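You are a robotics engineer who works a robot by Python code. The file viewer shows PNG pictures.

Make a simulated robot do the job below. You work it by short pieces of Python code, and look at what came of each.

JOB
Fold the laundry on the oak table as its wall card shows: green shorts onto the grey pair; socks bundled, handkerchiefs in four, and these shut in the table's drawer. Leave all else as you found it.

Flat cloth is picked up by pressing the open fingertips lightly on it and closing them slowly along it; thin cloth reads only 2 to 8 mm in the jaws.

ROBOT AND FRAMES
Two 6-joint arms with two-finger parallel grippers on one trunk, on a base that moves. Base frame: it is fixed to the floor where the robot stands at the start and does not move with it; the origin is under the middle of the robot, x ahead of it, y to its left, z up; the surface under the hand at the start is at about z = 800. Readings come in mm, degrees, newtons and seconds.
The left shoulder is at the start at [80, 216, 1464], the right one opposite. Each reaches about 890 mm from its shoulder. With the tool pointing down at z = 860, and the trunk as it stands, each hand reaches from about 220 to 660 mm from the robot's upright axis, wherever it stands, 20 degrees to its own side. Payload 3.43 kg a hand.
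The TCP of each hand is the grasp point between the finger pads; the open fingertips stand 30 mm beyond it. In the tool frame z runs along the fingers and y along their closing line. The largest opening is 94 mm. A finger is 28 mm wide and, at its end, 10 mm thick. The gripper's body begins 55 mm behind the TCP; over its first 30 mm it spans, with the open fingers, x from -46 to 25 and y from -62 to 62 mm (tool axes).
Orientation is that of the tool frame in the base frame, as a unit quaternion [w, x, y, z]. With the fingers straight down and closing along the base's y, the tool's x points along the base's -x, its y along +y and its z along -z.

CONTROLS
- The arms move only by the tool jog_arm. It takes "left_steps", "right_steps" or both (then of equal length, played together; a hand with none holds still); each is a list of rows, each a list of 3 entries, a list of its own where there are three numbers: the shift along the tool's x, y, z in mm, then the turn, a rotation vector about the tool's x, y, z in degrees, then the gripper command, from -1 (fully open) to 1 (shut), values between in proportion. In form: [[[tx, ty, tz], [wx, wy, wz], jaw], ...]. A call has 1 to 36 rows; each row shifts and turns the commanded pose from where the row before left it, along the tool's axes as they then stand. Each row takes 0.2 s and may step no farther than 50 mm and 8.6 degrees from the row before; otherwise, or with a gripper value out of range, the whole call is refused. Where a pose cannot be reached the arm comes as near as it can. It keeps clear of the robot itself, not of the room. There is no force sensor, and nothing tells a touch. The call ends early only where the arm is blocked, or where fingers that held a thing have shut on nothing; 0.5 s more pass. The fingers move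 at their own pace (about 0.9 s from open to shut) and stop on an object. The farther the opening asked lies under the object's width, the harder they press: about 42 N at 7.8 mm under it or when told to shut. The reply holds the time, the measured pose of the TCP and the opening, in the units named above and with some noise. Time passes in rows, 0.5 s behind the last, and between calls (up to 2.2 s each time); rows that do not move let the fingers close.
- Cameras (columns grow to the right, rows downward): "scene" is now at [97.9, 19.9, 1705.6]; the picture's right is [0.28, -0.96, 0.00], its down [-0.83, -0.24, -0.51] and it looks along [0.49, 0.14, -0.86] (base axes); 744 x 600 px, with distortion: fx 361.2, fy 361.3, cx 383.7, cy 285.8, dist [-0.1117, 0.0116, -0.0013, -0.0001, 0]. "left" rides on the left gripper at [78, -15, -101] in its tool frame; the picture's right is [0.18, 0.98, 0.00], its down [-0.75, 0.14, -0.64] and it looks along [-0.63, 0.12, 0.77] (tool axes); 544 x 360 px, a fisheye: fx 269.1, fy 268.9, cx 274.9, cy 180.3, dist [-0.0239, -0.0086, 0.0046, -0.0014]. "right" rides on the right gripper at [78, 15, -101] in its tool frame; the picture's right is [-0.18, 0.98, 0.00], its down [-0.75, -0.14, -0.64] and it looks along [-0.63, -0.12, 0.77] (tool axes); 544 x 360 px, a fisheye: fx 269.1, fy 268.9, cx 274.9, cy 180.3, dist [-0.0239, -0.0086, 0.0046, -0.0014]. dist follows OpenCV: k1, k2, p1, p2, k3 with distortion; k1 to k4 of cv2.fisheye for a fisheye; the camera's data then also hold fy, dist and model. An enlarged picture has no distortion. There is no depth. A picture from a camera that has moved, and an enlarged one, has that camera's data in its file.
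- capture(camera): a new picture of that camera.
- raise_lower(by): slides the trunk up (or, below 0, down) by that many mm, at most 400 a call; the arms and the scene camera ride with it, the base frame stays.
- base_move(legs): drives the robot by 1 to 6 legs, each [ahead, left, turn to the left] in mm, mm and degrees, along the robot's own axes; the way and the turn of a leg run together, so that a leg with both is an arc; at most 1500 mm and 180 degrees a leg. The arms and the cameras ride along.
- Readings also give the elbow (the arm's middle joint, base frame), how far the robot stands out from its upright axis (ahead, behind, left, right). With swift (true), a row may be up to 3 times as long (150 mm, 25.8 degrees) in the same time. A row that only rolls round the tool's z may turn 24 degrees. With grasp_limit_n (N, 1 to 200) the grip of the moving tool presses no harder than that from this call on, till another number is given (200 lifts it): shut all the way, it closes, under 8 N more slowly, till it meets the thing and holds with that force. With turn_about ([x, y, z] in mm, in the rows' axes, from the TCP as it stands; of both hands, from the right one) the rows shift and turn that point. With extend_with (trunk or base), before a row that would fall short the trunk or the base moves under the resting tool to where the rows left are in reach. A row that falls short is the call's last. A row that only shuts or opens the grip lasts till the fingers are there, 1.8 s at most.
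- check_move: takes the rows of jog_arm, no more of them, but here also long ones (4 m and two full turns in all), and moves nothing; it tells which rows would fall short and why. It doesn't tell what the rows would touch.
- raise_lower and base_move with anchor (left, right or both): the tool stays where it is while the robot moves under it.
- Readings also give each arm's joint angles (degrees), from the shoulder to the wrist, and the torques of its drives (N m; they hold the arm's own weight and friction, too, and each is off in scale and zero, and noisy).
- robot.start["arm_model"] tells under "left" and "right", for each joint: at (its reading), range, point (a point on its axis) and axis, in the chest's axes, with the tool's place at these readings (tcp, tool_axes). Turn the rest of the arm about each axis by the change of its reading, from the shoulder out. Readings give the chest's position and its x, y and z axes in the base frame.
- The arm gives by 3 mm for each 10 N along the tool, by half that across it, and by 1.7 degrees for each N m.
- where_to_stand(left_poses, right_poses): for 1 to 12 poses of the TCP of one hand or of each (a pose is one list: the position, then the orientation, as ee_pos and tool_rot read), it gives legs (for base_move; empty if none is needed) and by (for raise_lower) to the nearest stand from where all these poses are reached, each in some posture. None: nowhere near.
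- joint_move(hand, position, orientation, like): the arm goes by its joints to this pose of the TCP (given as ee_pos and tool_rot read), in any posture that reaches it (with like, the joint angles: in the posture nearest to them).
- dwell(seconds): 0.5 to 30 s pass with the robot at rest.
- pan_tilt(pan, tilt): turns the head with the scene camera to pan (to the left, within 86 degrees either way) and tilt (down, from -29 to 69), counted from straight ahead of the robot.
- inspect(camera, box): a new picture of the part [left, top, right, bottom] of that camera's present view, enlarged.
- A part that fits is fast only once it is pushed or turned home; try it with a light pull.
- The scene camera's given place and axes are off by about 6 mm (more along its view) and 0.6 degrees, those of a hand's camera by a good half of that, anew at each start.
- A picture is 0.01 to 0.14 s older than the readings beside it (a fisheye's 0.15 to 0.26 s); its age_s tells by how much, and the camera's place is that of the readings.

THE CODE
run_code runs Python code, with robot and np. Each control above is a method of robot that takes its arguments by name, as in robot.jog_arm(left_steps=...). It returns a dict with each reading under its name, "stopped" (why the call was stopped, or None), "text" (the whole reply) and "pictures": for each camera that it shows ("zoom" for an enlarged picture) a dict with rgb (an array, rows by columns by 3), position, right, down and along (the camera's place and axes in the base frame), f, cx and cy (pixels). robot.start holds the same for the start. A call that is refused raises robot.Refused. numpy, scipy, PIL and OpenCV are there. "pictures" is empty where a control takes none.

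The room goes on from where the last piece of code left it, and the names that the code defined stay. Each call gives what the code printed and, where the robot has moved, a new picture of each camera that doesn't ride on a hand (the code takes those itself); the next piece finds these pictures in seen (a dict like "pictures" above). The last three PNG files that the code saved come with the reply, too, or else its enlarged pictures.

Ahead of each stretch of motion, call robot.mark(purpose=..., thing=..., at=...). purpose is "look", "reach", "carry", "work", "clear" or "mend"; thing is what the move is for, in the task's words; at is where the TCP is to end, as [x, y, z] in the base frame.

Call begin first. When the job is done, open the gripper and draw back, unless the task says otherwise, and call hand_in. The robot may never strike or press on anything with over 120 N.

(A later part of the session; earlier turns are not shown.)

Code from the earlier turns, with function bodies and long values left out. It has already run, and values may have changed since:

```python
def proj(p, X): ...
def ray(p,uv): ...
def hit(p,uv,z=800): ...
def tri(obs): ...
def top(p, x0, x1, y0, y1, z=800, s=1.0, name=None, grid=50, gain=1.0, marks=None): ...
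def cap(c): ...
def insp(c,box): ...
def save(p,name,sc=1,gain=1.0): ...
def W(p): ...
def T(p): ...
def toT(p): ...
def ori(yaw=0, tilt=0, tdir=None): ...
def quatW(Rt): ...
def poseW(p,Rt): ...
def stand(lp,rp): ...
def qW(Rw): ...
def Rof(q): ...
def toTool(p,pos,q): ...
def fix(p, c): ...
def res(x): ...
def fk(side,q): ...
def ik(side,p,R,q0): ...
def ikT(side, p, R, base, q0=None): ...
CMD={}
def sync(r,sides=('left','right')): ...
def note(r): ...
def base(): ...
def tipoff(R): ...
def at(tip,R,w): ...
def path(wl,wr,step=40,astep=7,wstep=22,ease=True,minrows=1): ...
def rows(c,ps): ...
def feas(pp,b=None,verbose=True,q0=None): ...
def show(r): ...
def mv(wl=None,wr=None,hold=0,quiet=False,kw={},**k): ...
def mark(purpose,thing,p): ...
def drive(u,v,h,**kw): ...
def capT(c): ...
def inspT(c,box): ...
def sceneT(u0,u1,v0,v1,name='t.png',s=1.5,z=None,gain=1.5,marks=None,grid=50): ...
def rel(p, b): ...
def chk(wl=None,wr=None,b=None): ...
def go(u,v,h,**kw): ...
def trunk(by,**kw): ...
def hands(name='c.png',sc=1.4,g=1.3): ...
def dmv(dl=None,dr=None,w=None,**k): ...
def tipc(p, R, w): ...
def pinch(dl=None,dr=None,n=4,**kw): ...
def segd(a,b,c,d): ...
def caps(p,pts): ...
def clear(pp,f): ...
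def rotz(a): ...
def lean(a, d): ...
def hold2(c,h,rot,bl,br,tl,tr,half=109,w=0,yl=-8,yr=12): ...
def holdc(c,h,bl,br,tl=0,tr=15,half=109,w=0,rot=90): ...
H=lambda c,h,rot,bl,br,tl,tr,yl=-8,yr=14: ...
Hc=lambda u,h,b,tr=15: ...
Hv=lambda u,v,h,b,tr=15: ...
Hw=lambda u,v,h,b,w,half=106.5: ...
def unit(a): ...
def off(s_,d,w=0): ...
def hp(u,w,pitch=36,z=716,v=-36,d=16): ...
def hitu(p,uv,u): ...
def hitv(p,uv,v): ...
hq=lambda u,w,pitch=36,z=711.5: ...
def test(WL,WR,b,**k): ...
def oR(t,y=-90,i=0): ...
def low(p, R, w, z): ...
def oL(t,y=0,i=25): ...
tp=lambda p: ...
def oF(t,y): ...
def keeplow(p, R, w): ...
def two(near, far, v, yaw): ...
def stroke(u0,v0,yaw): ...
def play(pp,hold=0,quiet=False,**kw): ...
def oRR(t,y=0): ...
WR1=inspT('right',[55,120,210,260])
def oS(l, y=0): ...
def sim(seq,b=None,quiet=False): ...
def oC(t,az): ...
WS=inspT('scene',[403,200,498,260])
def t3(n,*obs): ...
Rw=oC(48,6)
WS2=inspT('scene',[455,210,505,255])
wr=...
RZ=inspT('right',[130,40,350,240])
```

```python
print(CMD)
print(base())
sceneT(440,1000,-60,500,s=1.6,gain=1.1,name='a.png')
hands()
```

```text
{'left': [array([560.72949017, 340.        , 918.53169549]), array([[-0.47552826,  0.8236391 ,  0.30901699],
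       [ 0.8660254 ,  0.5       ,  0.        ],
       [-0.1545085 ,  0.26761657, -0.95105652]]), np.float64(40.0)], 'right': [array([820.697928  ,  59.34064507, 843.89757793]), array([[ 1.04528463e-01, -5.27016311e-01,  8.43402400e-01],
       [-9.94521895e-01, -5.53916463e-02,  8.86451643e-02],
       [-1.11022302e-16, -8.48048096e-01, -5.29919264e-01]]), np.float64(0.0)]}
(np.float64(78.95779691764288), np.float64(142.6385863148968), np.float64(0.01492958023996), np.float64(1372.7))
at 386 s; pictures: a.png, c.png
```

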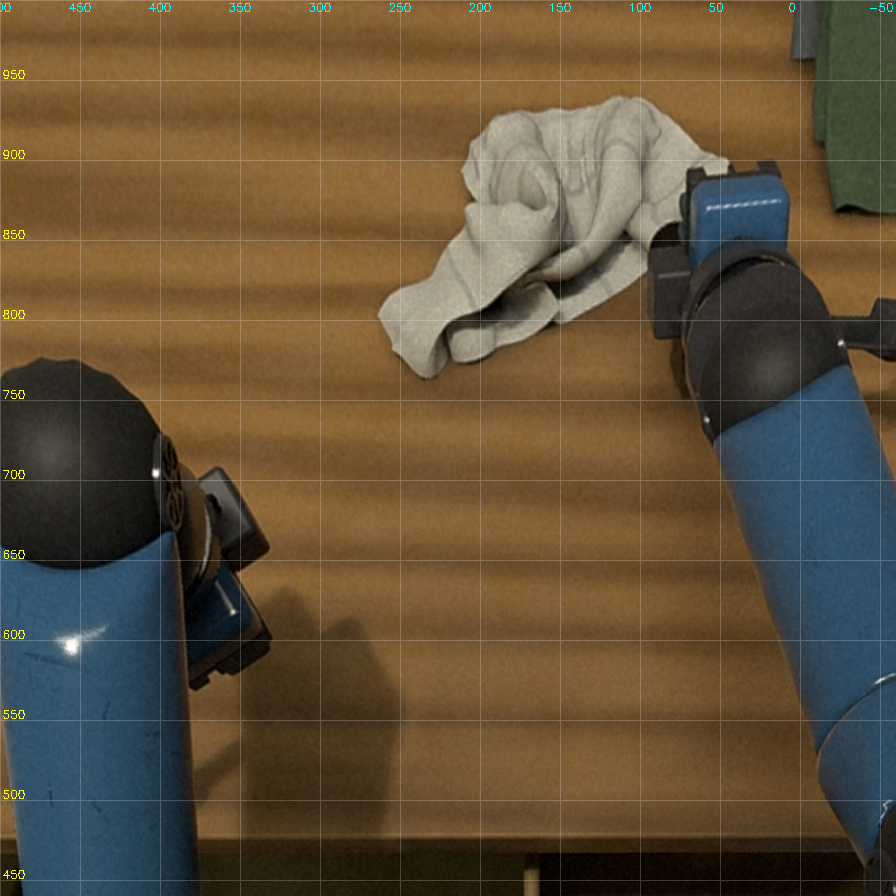

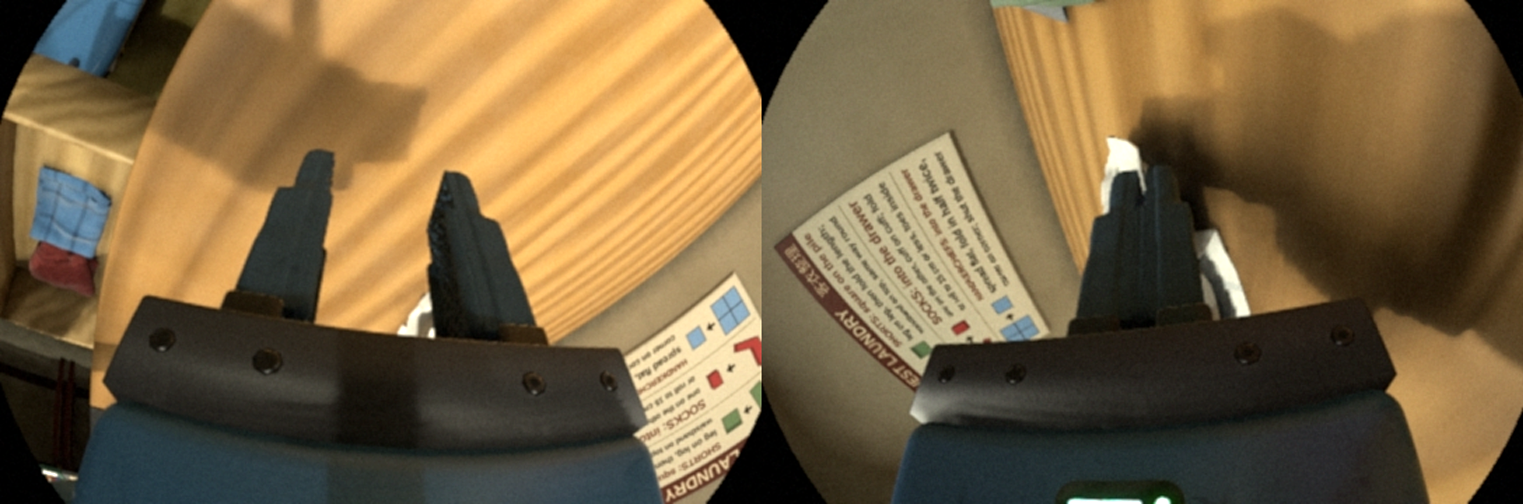

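```python
print(tp(CMD['right']),tp(CMD['left']))
b=(79,142.6,0,1440.7)
wr=[tipc((820,64,960),oC(56,6),0),tipc((720,70,1070),oC(55,6),0),tipc((580,80,1110),oC(54,6),0)]
import copy
sv=copy.deepcopy(CMD)
for s in CMD: CMD[s][0]=CMD[s][0]+np.array([0,0,68.])
try:
    pp=path(None,wr,step=35)
    print(feas(pp,b))
finally:
    CMD.update(sv)
print(CMD['right'][0])
```

```text
[846.  62. 828.] [570. 340. 890.]
right 12 err 0.0 bad [] qmin [-30.  -6.  53. -20. -78. -78.] qmax [-13.  26. 135. -10. -23. -71.] dq 12.0 elbz 1077 camz 982
{'right': (array([[-13.33483844,  26.12305604,  53.48744337, -15.92803726,
        -23.11438915, -71.33990269],
       [-13.74128529,  22.49001397,  65.51392181, -12.15663296,
        -32.27127574, -75.39512701],
       [-14.2749601 ,  19.59130029,  75.40761261, -10.71468503,
        -39.87743838, -77.07784442],
       [-14.98662895,  16.7721719 ,  84.78757207, -10.21586874,
        -46.67437037, -77.85663379],
       [-15.88181898,  14.1363089 ,  93.61675658, -10.17663554,
        -53.14082985, -78.21386397],
       [-16.97443462,  11.61853736, 101.61904293, -10.51930507,
        -58.93768602, -78.21804806],
       [-18.27817025,   9.04788545, 108.57690549, -11.20732693,
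        -63.68572221, -77.86755722],
       [-19.86667656,   6.25915214, 114.8504981 , -12.2262917 ,
        -67.60040566, -77.17852823],
       [-21.89545939,   3.22114754, 121.08357253, -13.6229154 ,
        -71.31731735, -76.18440794],
       [-24.49283957,  -0.15764723, 127.09832394, -15.49983872,
        -74.61918579, -74.75770999],
       [-27.84353859,  -4.01288103, 132.68997644, -17.99856396,
        -77.26279202, -72.67636141],
       [-29.88097768,  -6.16874752, 135.24933863, -19.53920574,
        -78.26325937, -71.28020223]]), array([2.54428084e-12, 3.56412011e-10, 3.22524130e-11, 2.94212028e-11,
       3.73749016e-11, 1.55725900e-11, 9.32460053e-12, 1.94736608e-05,
       3.23498753e-11, 1.93535886e-10, 6.12391800e-11, 3.83744308e-07]), array([[[ 158.7       ,  -73.2       , 1542.8       ],
        [ 158.69816422,  -73.19487357, 1440.90000015],
        [ 346.38745498,  -28.70707934, 1131.85324592],
        [ 437.05671723,   -7.20135813, 1077.12300895],
        [ 643.83210919,   41.79933618, 1038.2015594 ],
        [ 702.57043396,   47.95004837, 1000.62526444]],

       [[ 158.7       ,  -73.2       , 1542.8       ],
        [ 158.6982007 ,  -73.19503103, 1440.90000014],
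        [ 326.66747568,  -32.11785061, 1120.25172256],
        [ 423.97311101,   -8.31063662, 1079.70989361],
        [ 633.70392719,   42.96275203, 1072.22428333],
        [ 691.81352646,   49.04667335, 1033.67223573]],

       [[ 158.7       ,  -73.2       , 1542.8       ],
        [ 158.69825029,  -73.19523739, 1440.90000013],
        [ 310.348169  ,  -34.60613752, 1111.91745723],
        [ 411.49039911,   -8.86131936, 1083.87706449],
        [ 620.06085697,   44.19079567, 1102.74097712],
        [ 677.72291301,   50.22741863, 1063.51539264]],

       [[ 158.7       ,  -73.2       , 1542.8       ],
        [ 158.69831941,  -73.19551184, 1440.90000011],
        [ 294.04396781,  -36.95717309, 1104.61936097],
        [ 397.29351863,   -9.30730582, 1088.68747173],
        [ 601.74555985,   45.40894061, 1132.01766004],
        [ 659.25553957,   51.4294665 , 1092.56698831]],

       [[ 158.7       ,  -73.2       , 1542.8       ],
        [ 158.69841119,  -73.1958558 , 1440.9000001 ],
        [ 278.44401612,  -39.11866869, 1098.53168174],
        [ 382.3023253 ,   -9.56011974, 1094.22426951],
        [ 580.1902258 ,   46.7264128 , 1160.1349294 ],
        [ 637.54735223,   52.7308227 , 1120.45991069]],

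       [[ 158.7       ,  -73.2       , 1542.8       ],
        [ 158.69853047,  -73.19627362, 1440.90000008],
        [ 263.27282072,  -41.26689594, 1093.39307546],
        [ 366.46967382,   -9.75781445, 1099.42609261],
        [ 556.32217369,   48.17831293, 1184.69885166],
        [ 613.52565955,   54.16657398, 1144.80020587]],

       [[ 158.7       ,  -73.2       , 1542.8       ],
        [ 158.69868319,  -73.19676908, 1440.90000006],
        [ 247.6152802 ,  -43.81844456, 1088.83880819],
        [ 349.33011094,  -10.2135698 , 1103.108202  ],
        [ 531.06870796,   49.79972711, 1203.31546994],
        [ 588.11777008,   55.77180705, 1163.19391996]],

       [[ 158.7       ,  -73.2       , 1542.8       ],
        [ 158.69888444,  -73.19736786, 1440.90000004],
        [ 230.55320197,  -47.22366976, 1084.69969956],
        [ 330.29531034,  -11.17408561, 1105.45420028],
        [ 504.23855779,   51.6649492 , 1217.10997653],
        [ 561.12940024,   57.62049808, 1176.76194704]],

       [[ 158.7       ,  -73.2       , 1542.8       ],
        [ 158.69916547,  -73.1981241 , 1440.90000002],
        [ 211.97330705,  -51.77682323, 1081.15102683],
        [ 309.15028849,  -12.71145637, 1107.78449055],
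        [ 474.71822714,   53.81944982, 1229.57490976],
        [ 531.44969272,   59.7583991 , 1189.00066061]],

       [[ 158.7       ,  -73.2       , 1542.8       ],
        [ 158.69956404,  -73.19907694, 1440.90000001],
        [ 191.56328483,  -58.21750048, 1078.39226461],
        [ 285.65441095,  -15.3418524 , 1109.81437126],
        [ 442.76752444,   56.22501762, 1239.68223751],
        [ 499.33881645,   62.14736004, 1198.88254657]],

       [[ 158.7       ,  -73.2       , 1542.8       ],
        [ 158.70014125,  -73.20027774, 1440.9       ],
        [ 169.00873426,  -67.74665601, 1076.78419298],
        [ 259.54888458,  -19.91130883, 1111.32504908],
        [ 408.65983278,   58.84288332, 1246.3647186 ],
        [ 465.07020213,   64.74867095, 1205.34043431]],

       [[ 158.7       ,  -73.2       , 1542.8       ],
        [ 158.7005262 ,  -73.20099066, 1440.90000001],
        [ 156.9254842 ,  -74.2133344 , 1076.60320564],
        [ 245.49446912,  -23.31146694, 1111.86430033],
        [ 390.88254609,   60.21930181, 1248.08811523],
        [ 447.212195  ,   66.11686335, 1206.95188518]]]))}
[820.697928    59.34064507 843.89757793]
at 386 s; pictures: none, as the robot has not moved
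```

```python
mark('carry','white handkerchief',(580,80,1110))
trunk(68)
print(base(),tp(CMD['right']),tp(CMD['left']))
wr=[tipc((820,64,960),oC(56,6),0),tipc((730,70,1065),oC(55,6),0),tipc((600,80,1105),oC(54,6),0)]
pp=path(None,wr,step=30)
play(pp,hold=2)
sceneT(440,1000,-60,500,s=1.6,gain=1.1,name='a.png')
hands(g=1.0)
```

```text
left tcp [562.  339.6 985.1] tip [564.5 351.8 954.4] err [0. 0. 0.] rot [0. 0. 0.] w 38.9 tq [1.62, 7.86, 0.37, 7.17, 0.03, 0.22, -0.16]
right tcp [820.5  60.5 911.7] tip [845.8  62.6 895.8] err [0. 0. 0.] rot [0. 0. 0.] w 1.6 tq [0.94, 19.67, 0.4, 7.81, 0.28, 1.02, 0.02]
t 387.5 stopped None base [  79.   142.6    0.  1440. ]
(np.float64(78.95779691764288), np.float64(142.6385863148968), np.float64(0.01492958023996), np.float64(1440.0)) [845.7738513   63.19296264 895.75344215] [571.15804901 339.63903882 956.53018118]
left tcp [561.9 339.5 985.7] tip [564.3 351.6 955. ] err [-0.1 -0.2  0.6] rot [0. 0. 0.] w 38.9 tq [1.58, 7.63, 0.37, 6.95, 0.06, 0.28, -0.16]
right tcp [ 574.5   77.8 1122. ] tip [ 598.7   80.3 1104.4] err [-1.3  0.3 -0.6] rot [-0.4 -0.5 -0. ] w 1.6 tq [1.29, 9.49, -0.11, 7.35, 0.1, 1.14, -0.03]
t 391.1 stopped None base [  78.6  142.5    0.  1440. ]
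at 394 s; pictures: scene, a.png, c.png
```

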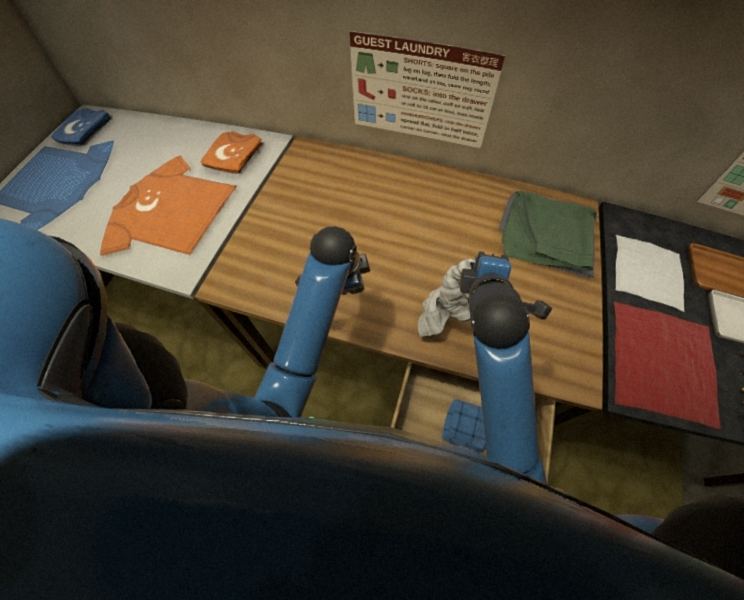

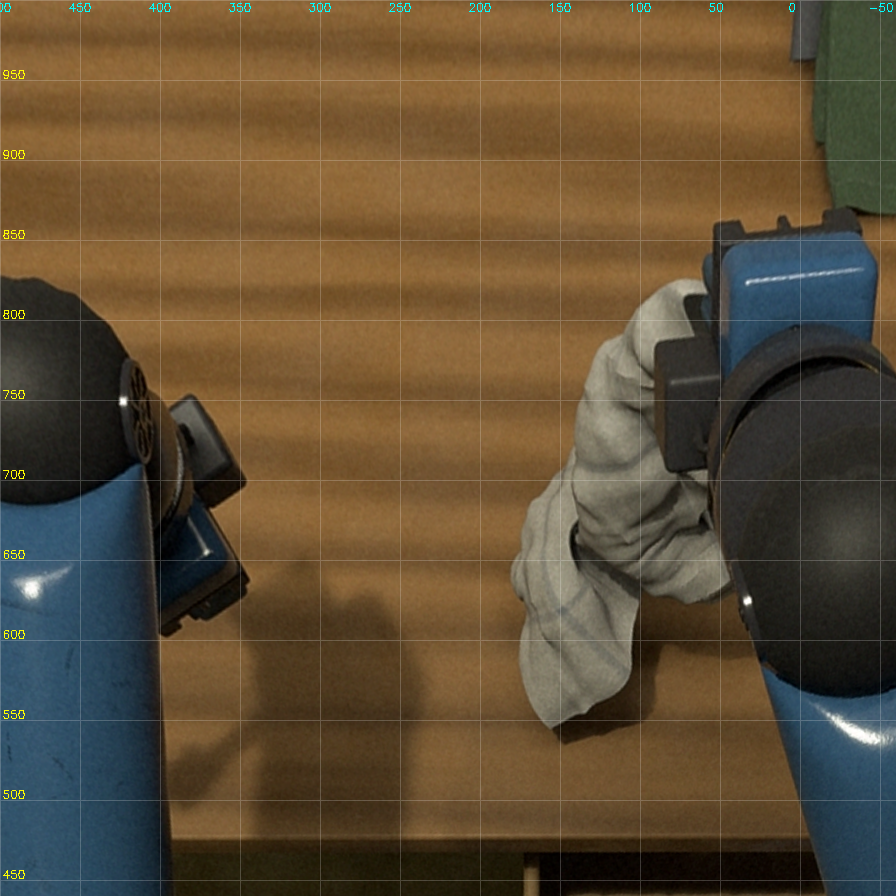

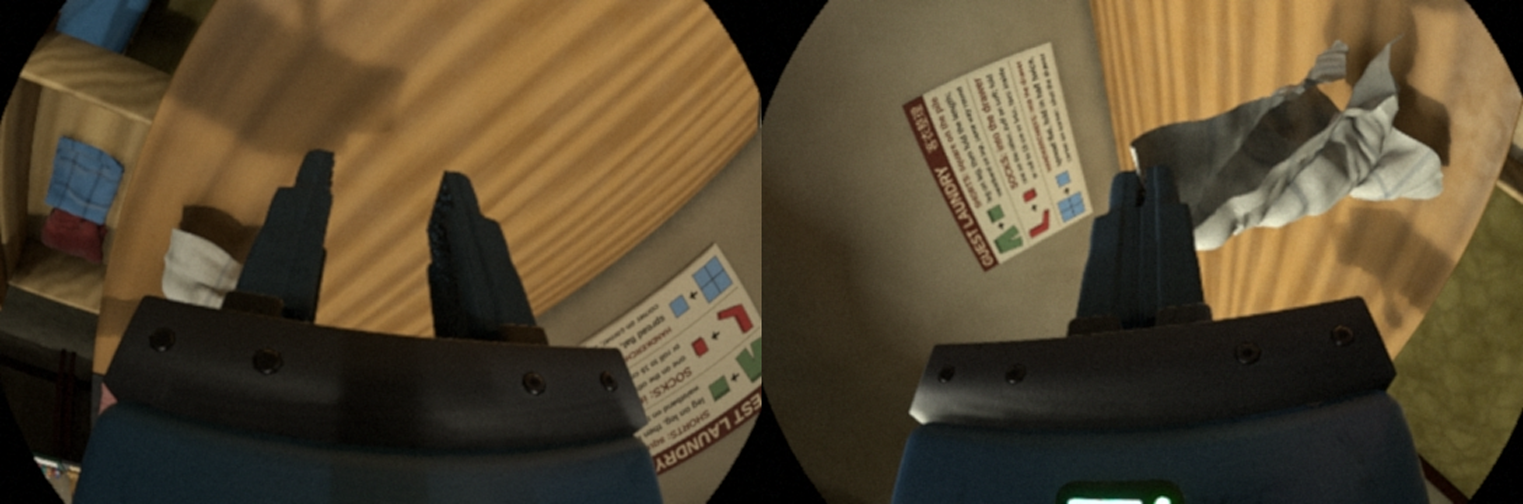

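```python
S=inspT('scene',[400,240,520,350]); save(S,'a.png',1.3,1.1)
Rz=inspT('right',[250,10,510,200]); save(Rz,'b.png',1.6,1.2)
Rr=capT('right'); Lr=capT('left'); Sr=capT('scene')
print(S['rgb'].shape,Rz['rgb'].shape,S['position'],Rz['position'])
```

```text
(603, 744, 3) (544, 544, 3) [ 172.129211    155.60979979 1684.28358892] [ 492.42790947  -10.06390678 1171.18506613]
at 395 s; pictures: a.png, b.png
```

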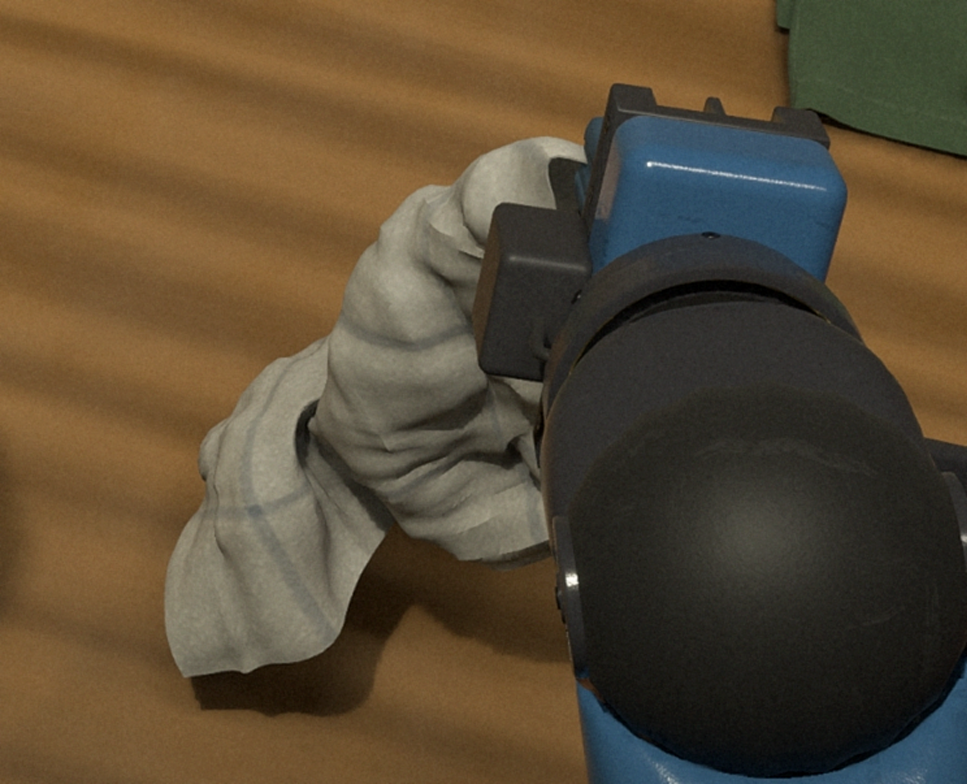

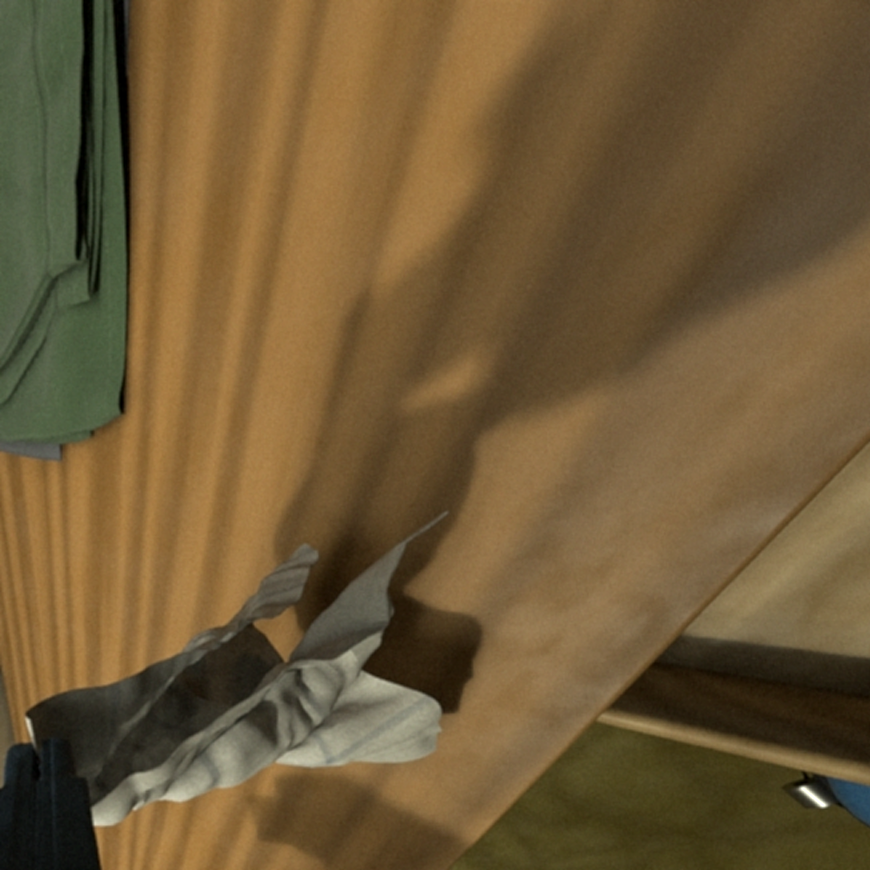

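```python
save(Rr,'c.png',2.2,1.2)
Rz=inspT('right',[330,15,495,180]); save(Rz,'b.png',1.8,1.4)
Lz=inspT('left',[90,130,200,240]); save(Lz,'a.png',1.3,1.1)
print(Rz['rgb'].shape)
```

```text
(544, 544, 3)
at 395 s; pictures: c.png, b.png, a.png
```

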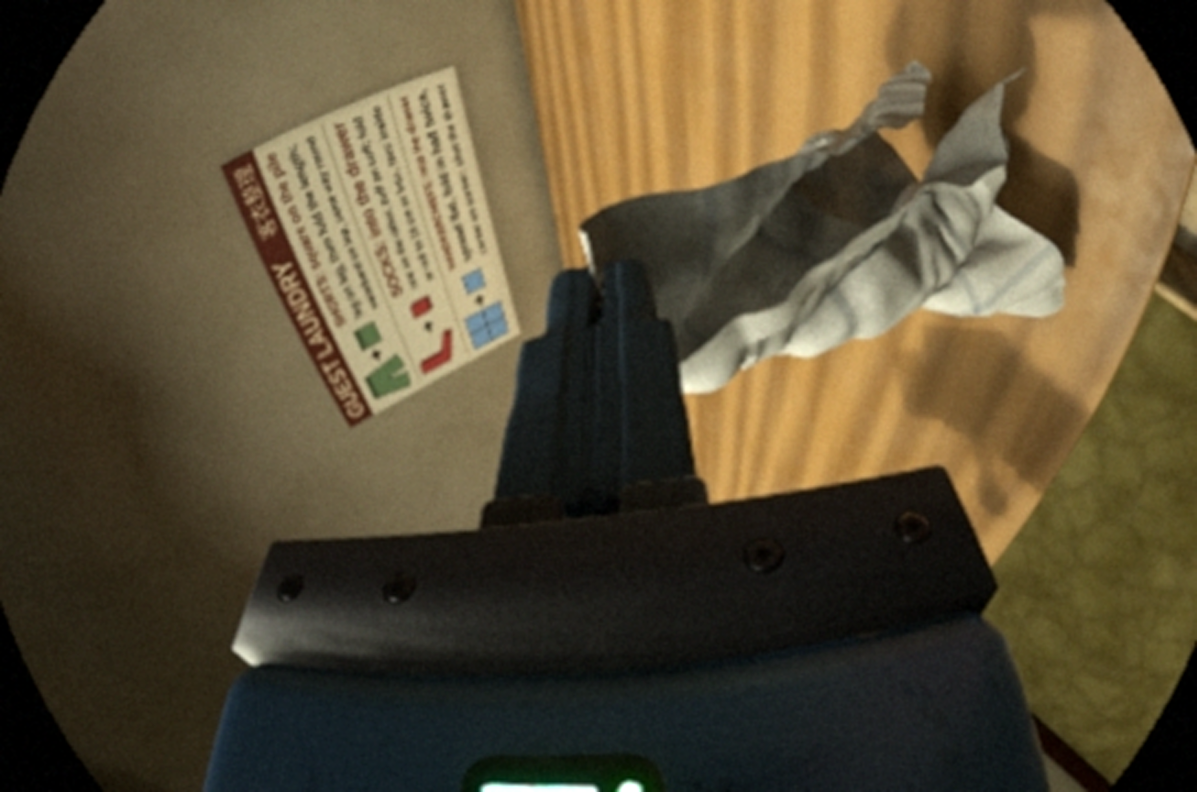

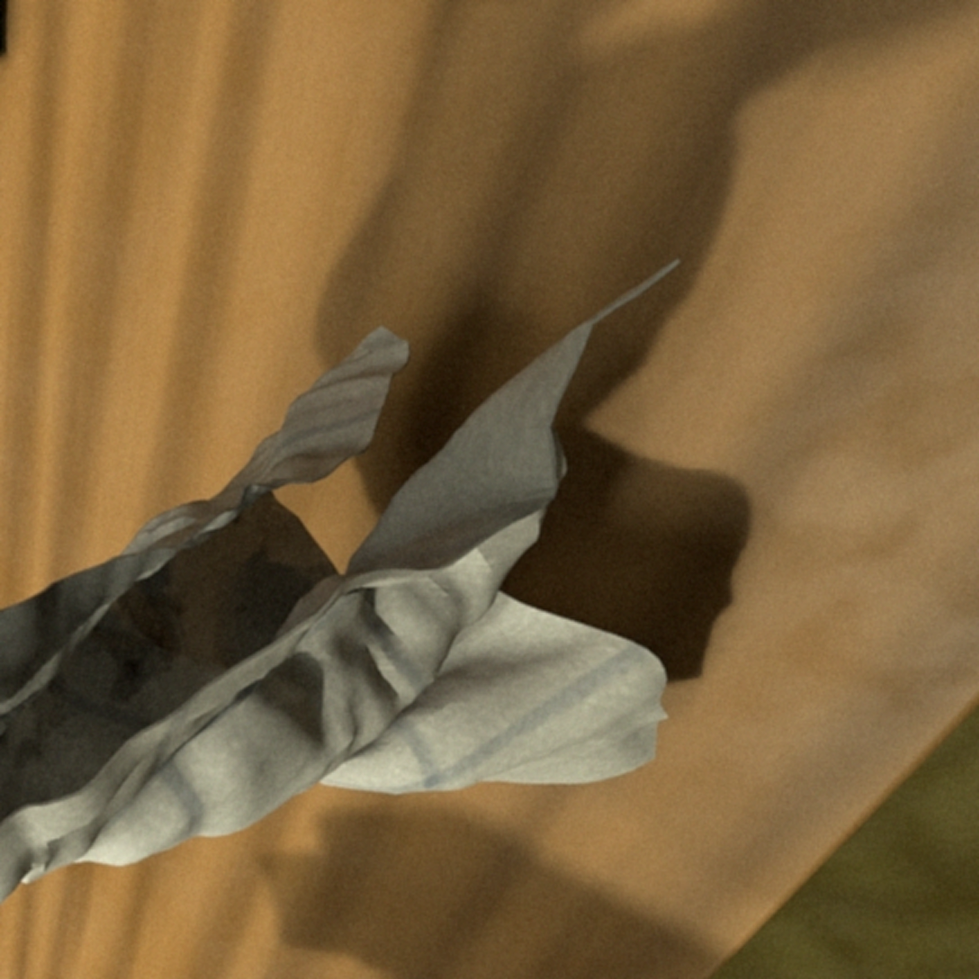

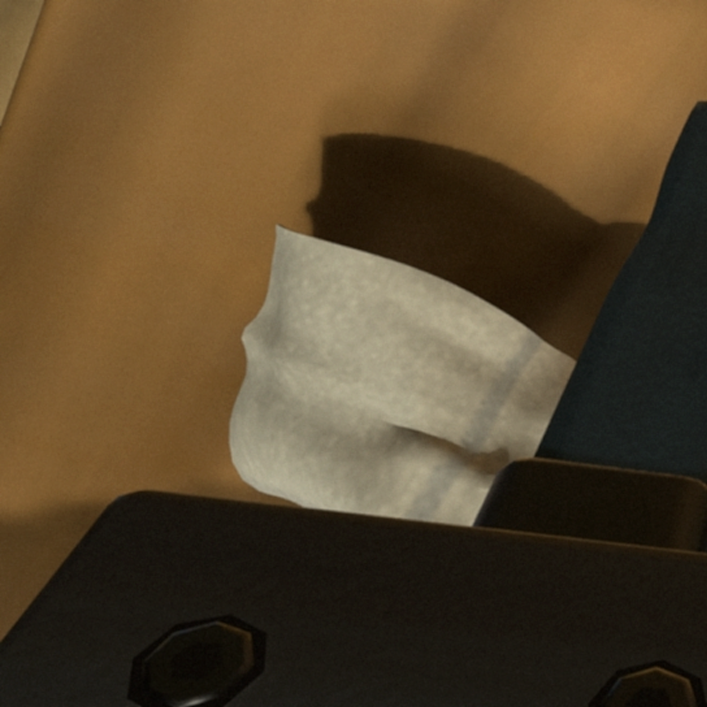

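```python
for n,px in [('W3',(680,262)),('k',(590,325)),('e2',(555,430)),('e1',(345,575)),('e2b',(540,530)),('W4',(382,327)),('W4b',(408,350))]:
    print(n,[np.round(hit(Rz,np.array(px)/1.8,z)).tolist() for z in (940,900,870)])
S=inspT('scene',[400,240,520,350])
for n,px in [('lowedge',(505,568)),('r',(548,550)),('j',(390,520)),('W2',(183,675))]:
    print(n,[np.round(hit(S,np.array(px)/1.3,z)).tolist() for z in (940,900,870,830)])
t3('W2',(S,(183,675),1.3),(Lz,(277,225),1.3))
for k,j in enumerate(robot.start['arm_model']['right']['joints'] if 'joints' in robot.start['arm_model']['right'] else []):
    print(k,j['range'])
print(robot.start['arm_model']['right'].keys())
```

```text
W3 [[[555.0, 25.0, 940.0]], [[566.0, 31.0, 900.0]], [[574.0, 36.0, 870.0]]]
k [[[564.0, 35.0, 940.0]], [[577.0, 42.0, 900.0]], [[586.0, 48.0, 870.0]]]
e2 [[[562.0, 53.0, 940.0]], [[575.0, 63.0, 900.0]], [[584.0, 72.0, 870.0]]]
e1 [[[595.0, 91.0, 940.0]], [[612.0, 108.0, 900.0]], [[626.0, 121.0, 870.0]]]
e2b [[[557.0, 72.0, 940.0]], [[568.0, 86.0, 900.0]], [[576.0, 96.0, 870.0]]]
W4 [[[604.0, 37.0, 940.0]], [[623.0, 45.0, 900.0]], [[638.0, 51.0, 870.0]]]
W4b [[[597.0, 41.0, 940.0]], [[615.0, 50.0, 900.0]], [[628.0, 56.0, 870.0]]]
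lowedge [[[552.0, 73.0, 940.0]], [[572.0, 68.0, 900.0]], [[587.0, 65.0, 870.0]], [[608.0, 61.0, 830.0]]]
r [[[562.0, 61.0, 940.0]], [[583.0, 56.0, 900.0]], [[599.0, 52.0, 870.0]], [[619.0, 47.0, 830.0]]]
j [[[558.0, 112.0, 940.0]], [[579.0, 110.0, 900.0]], [[594.0, 108.0, 870.0]], [[615.0, 105.0, 830.0]]]
W2 [[[486.0, 164.0, 940.0]], [[503.0, 164.0, 900.0]], [[515.0, 165.0, 870.0]], [[532.0, 165.0, 830.0]]]
W2 [527.7 164.9 841.4] [[0.2, -0.4], [-0.6, -0.4]]
dict_keys(['at', 'range', 'point', 'axis', 'slides', 'tcp', 'tool_axes'])
at 395 s; pictures: 785_zoom.png
```

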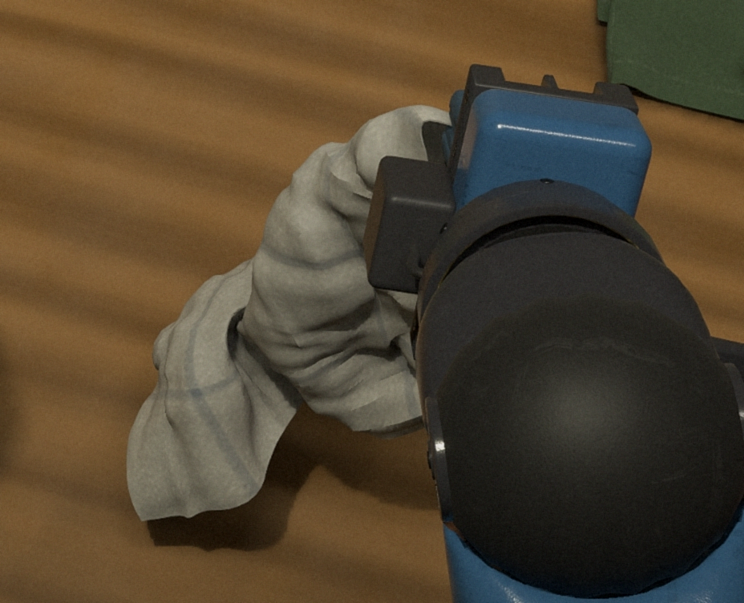

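```python
print(robot.start['arm_model']['right']['range'])
from scipy.spatial.transform import Rotation as Rot
def rollz(R,a): return R@Rot.from_rotvec([0,0,np.radians(a)]).as_matrix()
def oV(t,az,roll=0): return rollz(rotz(az)@ori(0,t,0),roll)
print(np.round(oV(65,0),2))
wr=[tipc((630,140,1112),rollz(oC(54,22),60),0),tipc((665,205,1115),rollz(oC(54,38),125),0)]
wl=[tipc((545,320,945),oV(42,-8,30),45),tipc((540,255,935),oV(64,-12,0),50)]
print(np.round(wl[0][1],2),np.round(CMD['left'][1],2))
_=sim([(wl,wr,dict(step=25))])
```

```text
[[-107.0, 107.0], [-66.0, 124.0], [0.0, 0.0], [2.0, 147.0], [-164.0, 164.0], [-115.0, 115.0], [-172.0, 172.0]]
[[-0.42  0.    0.91]
 [ 0.    1.    0.  ]
 [-0.91  0.   -0.42]]
[[-0.57  0.49  0.66]
 [ 0.58  0.81 -0.09]
 [-0.58  0.33 -0.74]] [[-0.48  0.82  0.31]
 [ 0.87  0.5  -0.  ]
 [-0.15  0.26 -0.95]]
left 17 err 0.0 bad [] qmin [-19. -27. 112. -16. -96. -56.] qmax [ -2.  -1. 122.   6. -22.  18.] dq 11.9 elbz 1076 camz 922
right 17 err 0.0 bad [] qmin [-28.  -3. 114. -17. -78. -70.] qmax [-24.  12. 132.  12. -74.  24.] dq 6.1 elbz 1076 camz 1132
clearance [176, 170, 164, 159, 155, 152, 151, 152, 154, 158, 163, 168, 156, 145, 136, 130, 129] (3, 5)
every row is in reach [ 0  1  2  3  4  5  6  7  8  9 10 11 12 13 14 15 16]
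at 395 s; pictures: scene
```

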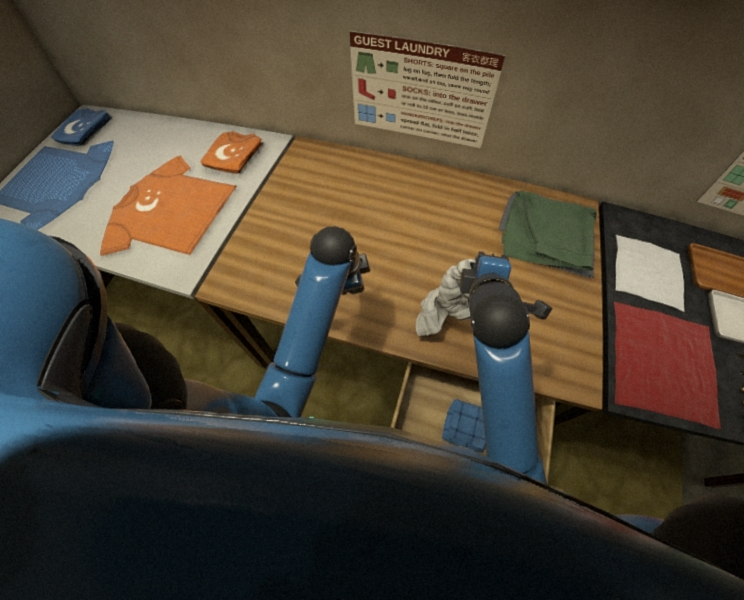

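```python
mark('reach','white handkerchief',(540,255,935))
mv(wl,wr,hold=2,step=25)
S=inspT('scene',[330,220,450,340]); save(S,'a.png',1.3,1.1)
Lr=capT('left'); save(Lr,'b.png',2,1.1)
Rr=capT('right'); save(Rr,'c.png',1.5,1.1)
```

```text
left tcp [513.9 260.4 948.7] tip [534.3 256.1 923. ] err [ 0.3 -0.2  0.5] rot [ 0.1 -0.2 -0.2] w 48.1 tq [2.18, 0.42, 0.65, 8.25, 0.06, 0.85, -0.16]
right tcp [ 644.9  190.2 1132. ] tip [ 653.7  207.3 1105.1] err [-1.   0.1 -0.6] rot [-0.1 -0.2 -0. ] w 1.6 tq [1.56, 14.49, 0.54, 8.01, 0.52, 1.13, 0.03]
t 398.4 stopped None base [  78.9  142.5    0.  1440. ]
at 401 s; pictures: scene, a.png, b.png, c.png
```

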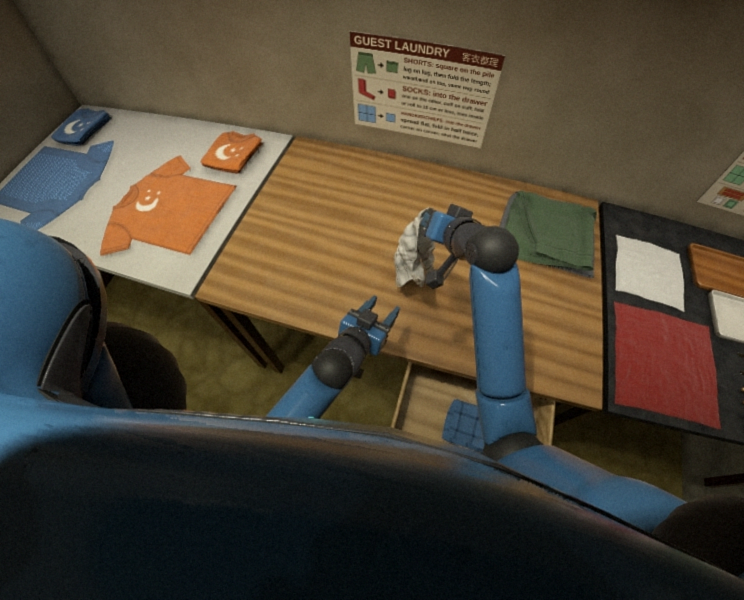

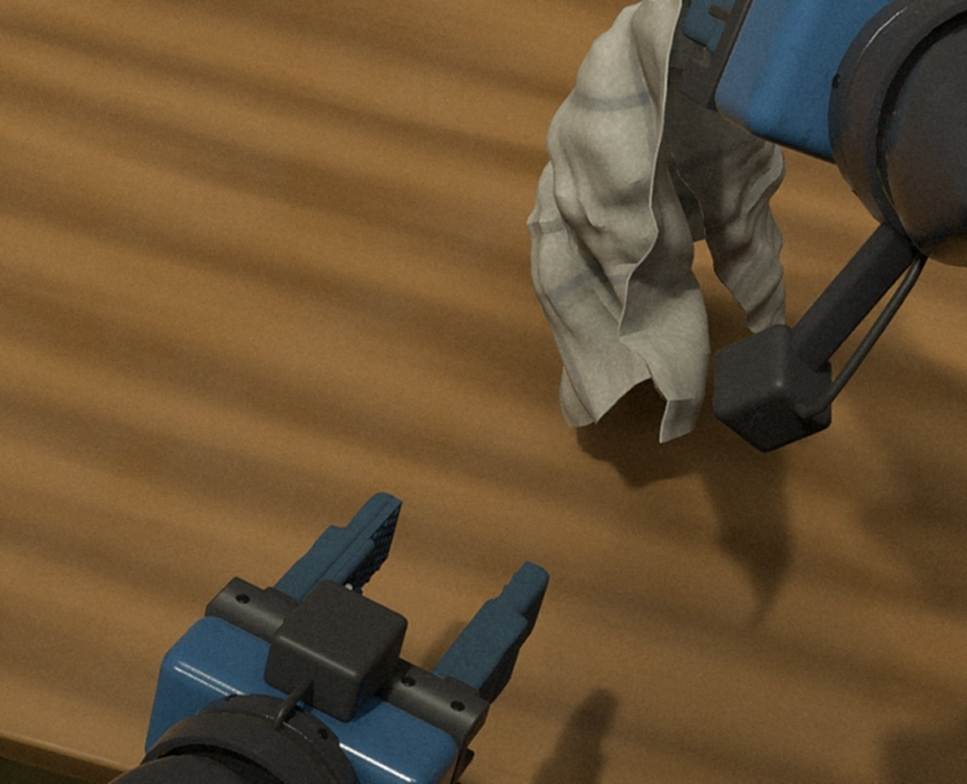

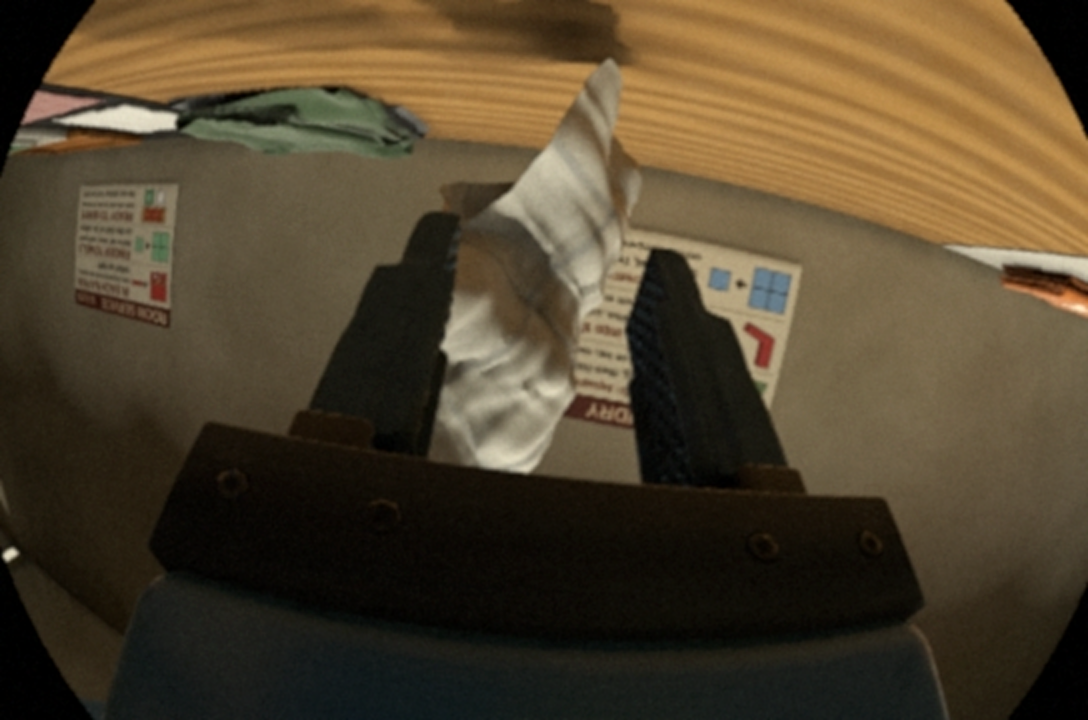

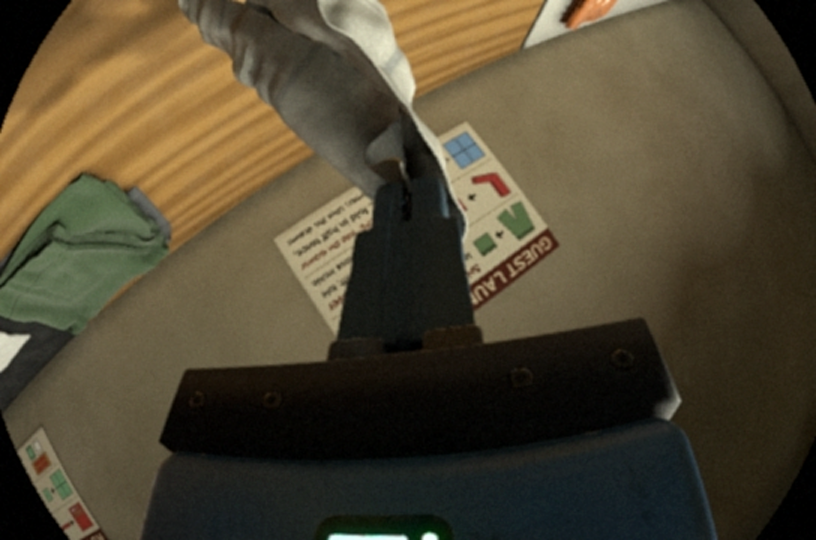

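```python
S=inspT('scene',[382,245,442,305]); save(S,'a.png',1.5,1.3)
Lz=inspT('left',[190,20,350,180]); save(Lz,'b.png',1.7,1.3)
```

```text
at 402 s; pictures: a.png, b.png
```

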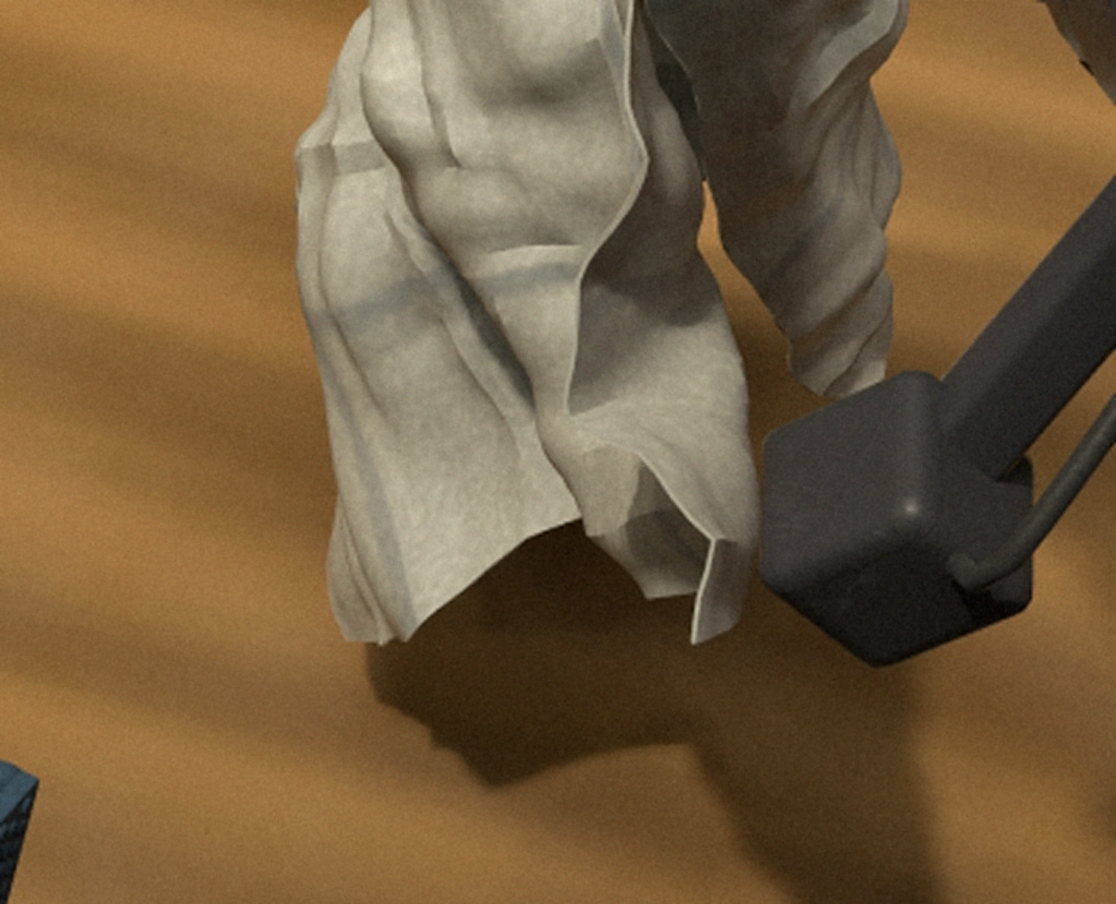

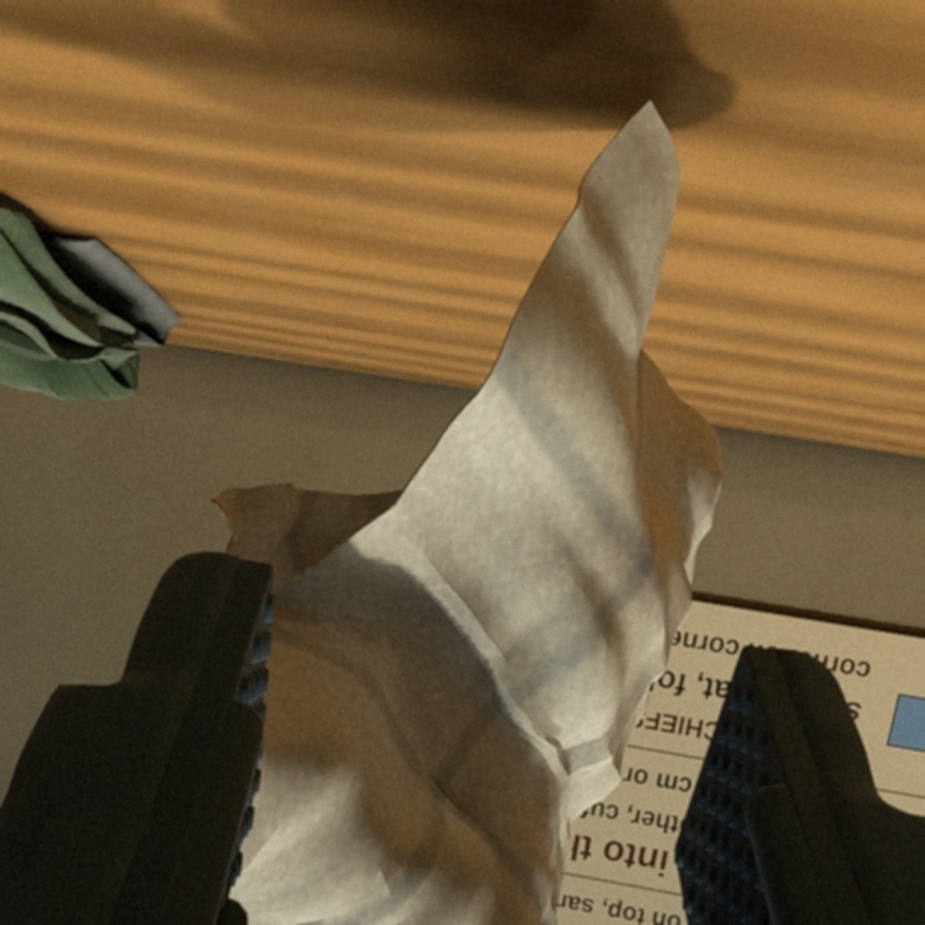

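```python
t3('W3',(S,(694,643),1.5),(Lz,(213,498),1.7))
t3('e2k',(S,(735,625),1.5),(Lz,(235,490),1.7))
t3('e2k',(S,(735,625),1.5),(Lz,(290,485),1.7))
t3('e2k2',(S,(648,598),1.5),(Lz,(290,485),1.7))
t3('e2k2',(S,(648,598),1.5),(Lz,(400,492),1.7))
t3('e1k',(S,(712,540),1.5),(Lz,(232,530),1.7))
t3('W2',(S,(380,643),1.5),(Lz,(650,102),1.7))
t3('W2',(S,(345,640),1.5),(Lz,(650,102),1.7))
for n,px in [('W3',(694,643)),('e1k',(712,540)),('e1b',(645,455)),('e1c',(570,412)),('e1d',(580,280)),('e1e',(648,160)),('e2k',(735,625)),('b',(755,540)),('b2',(745,380)),('e2k2',(648,598))]:
    print(n,[np.round(hit(S,np.array(px)/1.5,z)[0]).tolist() for z in (980,940,920,900,880)])
```

```text
W3 [623.6 188.9 912.2] [[-3.8, -3.0], [-3.8, -1.7]]
e2k [632.3 186.3 909. ] [[-14.2, -11.0], [-13.8, -6.0]]
e2k [636.  190.7 905.5] [[-29.1, -20.7], [-27.3, -11.3]]
e2k2 [632.9 199.  907.3] [[-5.7, -4.1], [-5.4, -2.4]]
e2k2 [638.3 208.4 903.2] [[-38.5, -23.0], [-34.2, -13.2]]
e1k [640.  188.9 917. ] [[1.3, 1.0], [1.2, 0.5]]
W2 [655.1 248.5 830.8] [[-9.1, -4.7], [-8.5, -3.6]]
W2 [652.1 251.7 832.5] [[0.5, 0.3], [0.5, 0.2]]
W3 [[583.0, 185.0, 980.0], [607.0, 187.0, 940.0], [619.0, 187.0, 920.0], [630.0, 188.0, 900.0], [642.0, 189.0, 880.0]]
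e1k [[602.0, 187.0, 980.0], [626.0, 188.0, 940.0], [638.0, 189.0, 920.0], [651.0, 190.0, 900.0], [663.0, 191.0, 880.0]]
e1b [[614.0, 200.0, 980.0], [639.0, 202.0, 940.0], [651.0, 204.0, 920.0], [664.0, 205.0, 900.0], [676.0, 206.0, 880.0]]
e1c [[618.0, 213.0, 980.0], [643.0, 216.0, 940.0], [656.0, 218.0, 920.0], [668.0, 219.0, 900.0], [681.0, 221.0, 880.0]]
e1d [[642.0, 217.0, 980.0], [668.0, 221.0, 940.0], [682.0, 222.0, 920.0], [695.0, 224.0, 900.0], [708.0, 226.0, 880.0]]
e1e [[667.0, 212.0, 980.0], [695.0, 216.0, 940.0], [709.0, 217.0, 920.0], [723.0, 219.0, 900.0], [737.0, 220.0, 880.0]]
e2k [[588.0, 180.0, 980.0], [612.0, 181.0, 940.0], [624.0, 182.0, 920.0], [636.0, 183.0, 900.0], [647.0, 183.0, 880.0]]
b [[604.0, 180.0, 980.0], [628.0, 182.0, 940.0], [640.0, 182.0, 920.0], [653.0, 183.0, 900.0], [665.0, 184.0, 880.0]]
b2 [[631.0, 188.0, 980.0], [657.0, 190.0, 940.0], [670.0, 191.0, 920.0], [683.0, 192.0, 900.0], [696.0, 193.0, 880.0]]
e2k2 [[589.0, 193.0, 980.0], [613.0, 196.0, 940.0], [625.0, 197.0, 920.0], [636.0, 198.0, 900.0], [648.0, 199.0, 880.0]]
at 402 s; pictures: none, as the robot has not moved
```

```python
wl=[tipc((603,186,936),oV(54,2,0),30)]
print(capT('right')['position'])
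_=sim([(wl,None,dict(step=20))])
```

```text
[ 517.15533533  163.36868752 1143.9956224 ]
left 6 err 0.0 bad [] qmin [-35. -25. 104. -37. -55.  25.] qmax [-21.  -7. 112. -22. -26.  47.] dq 9.2 elbz 1076 camz 925
right 6 err 0.0 bad [] qmin [-24.  12. 114.  11. -74.  24.] qmax [-24.  12. 114.  11. -74.  24.] dq 0.0 elbz 1094 camz 1140
clearance [120, 105, 92, 79, 59, 50] (2, 5)
every row is in reach [0 1 2 3 4 5]
at 402 s; pictures: scene
```

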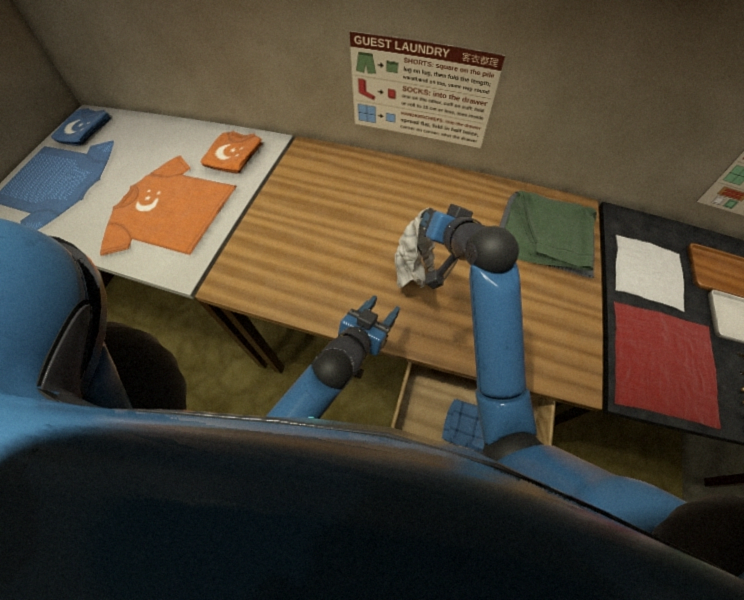

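```python
mark('reach','white handkerchief',(638,187,912))
mv(wl,None,hold=1,step=20)
S=inspT('scene',[382,245,442,305]); save(S,'a.png',1.5,1.3)
Lz=inspT('left',[205,40,345,180]); save(Lz,'b.png',1.7,1.4)
```

```text
left tcp [578.6 184.5 954.4] tip [594.7 185.1 925.4] err [-0.1 -0.6  0.8] rot [-0.  -0.3  0. ] w 28.9 tq [1.64, 5.96, 0.4, 7.73, -0.54, 0.62, -0.17]
right tcp [ 644.8  190.1 1131.9] tip [ 653.7  207.2 1105. ] err [-1.   0.  -0.7] rot [-0.2 -0.3  0. ] w 1.6 tq [1.53, 15.02, 0.25, 7.8, 0.56, 1.14, 0.08]
t 403.5 stopped None base [  78.9  142.5    0.  1440. ]
at 404 s; pictures: scene, a.png, b.png
```

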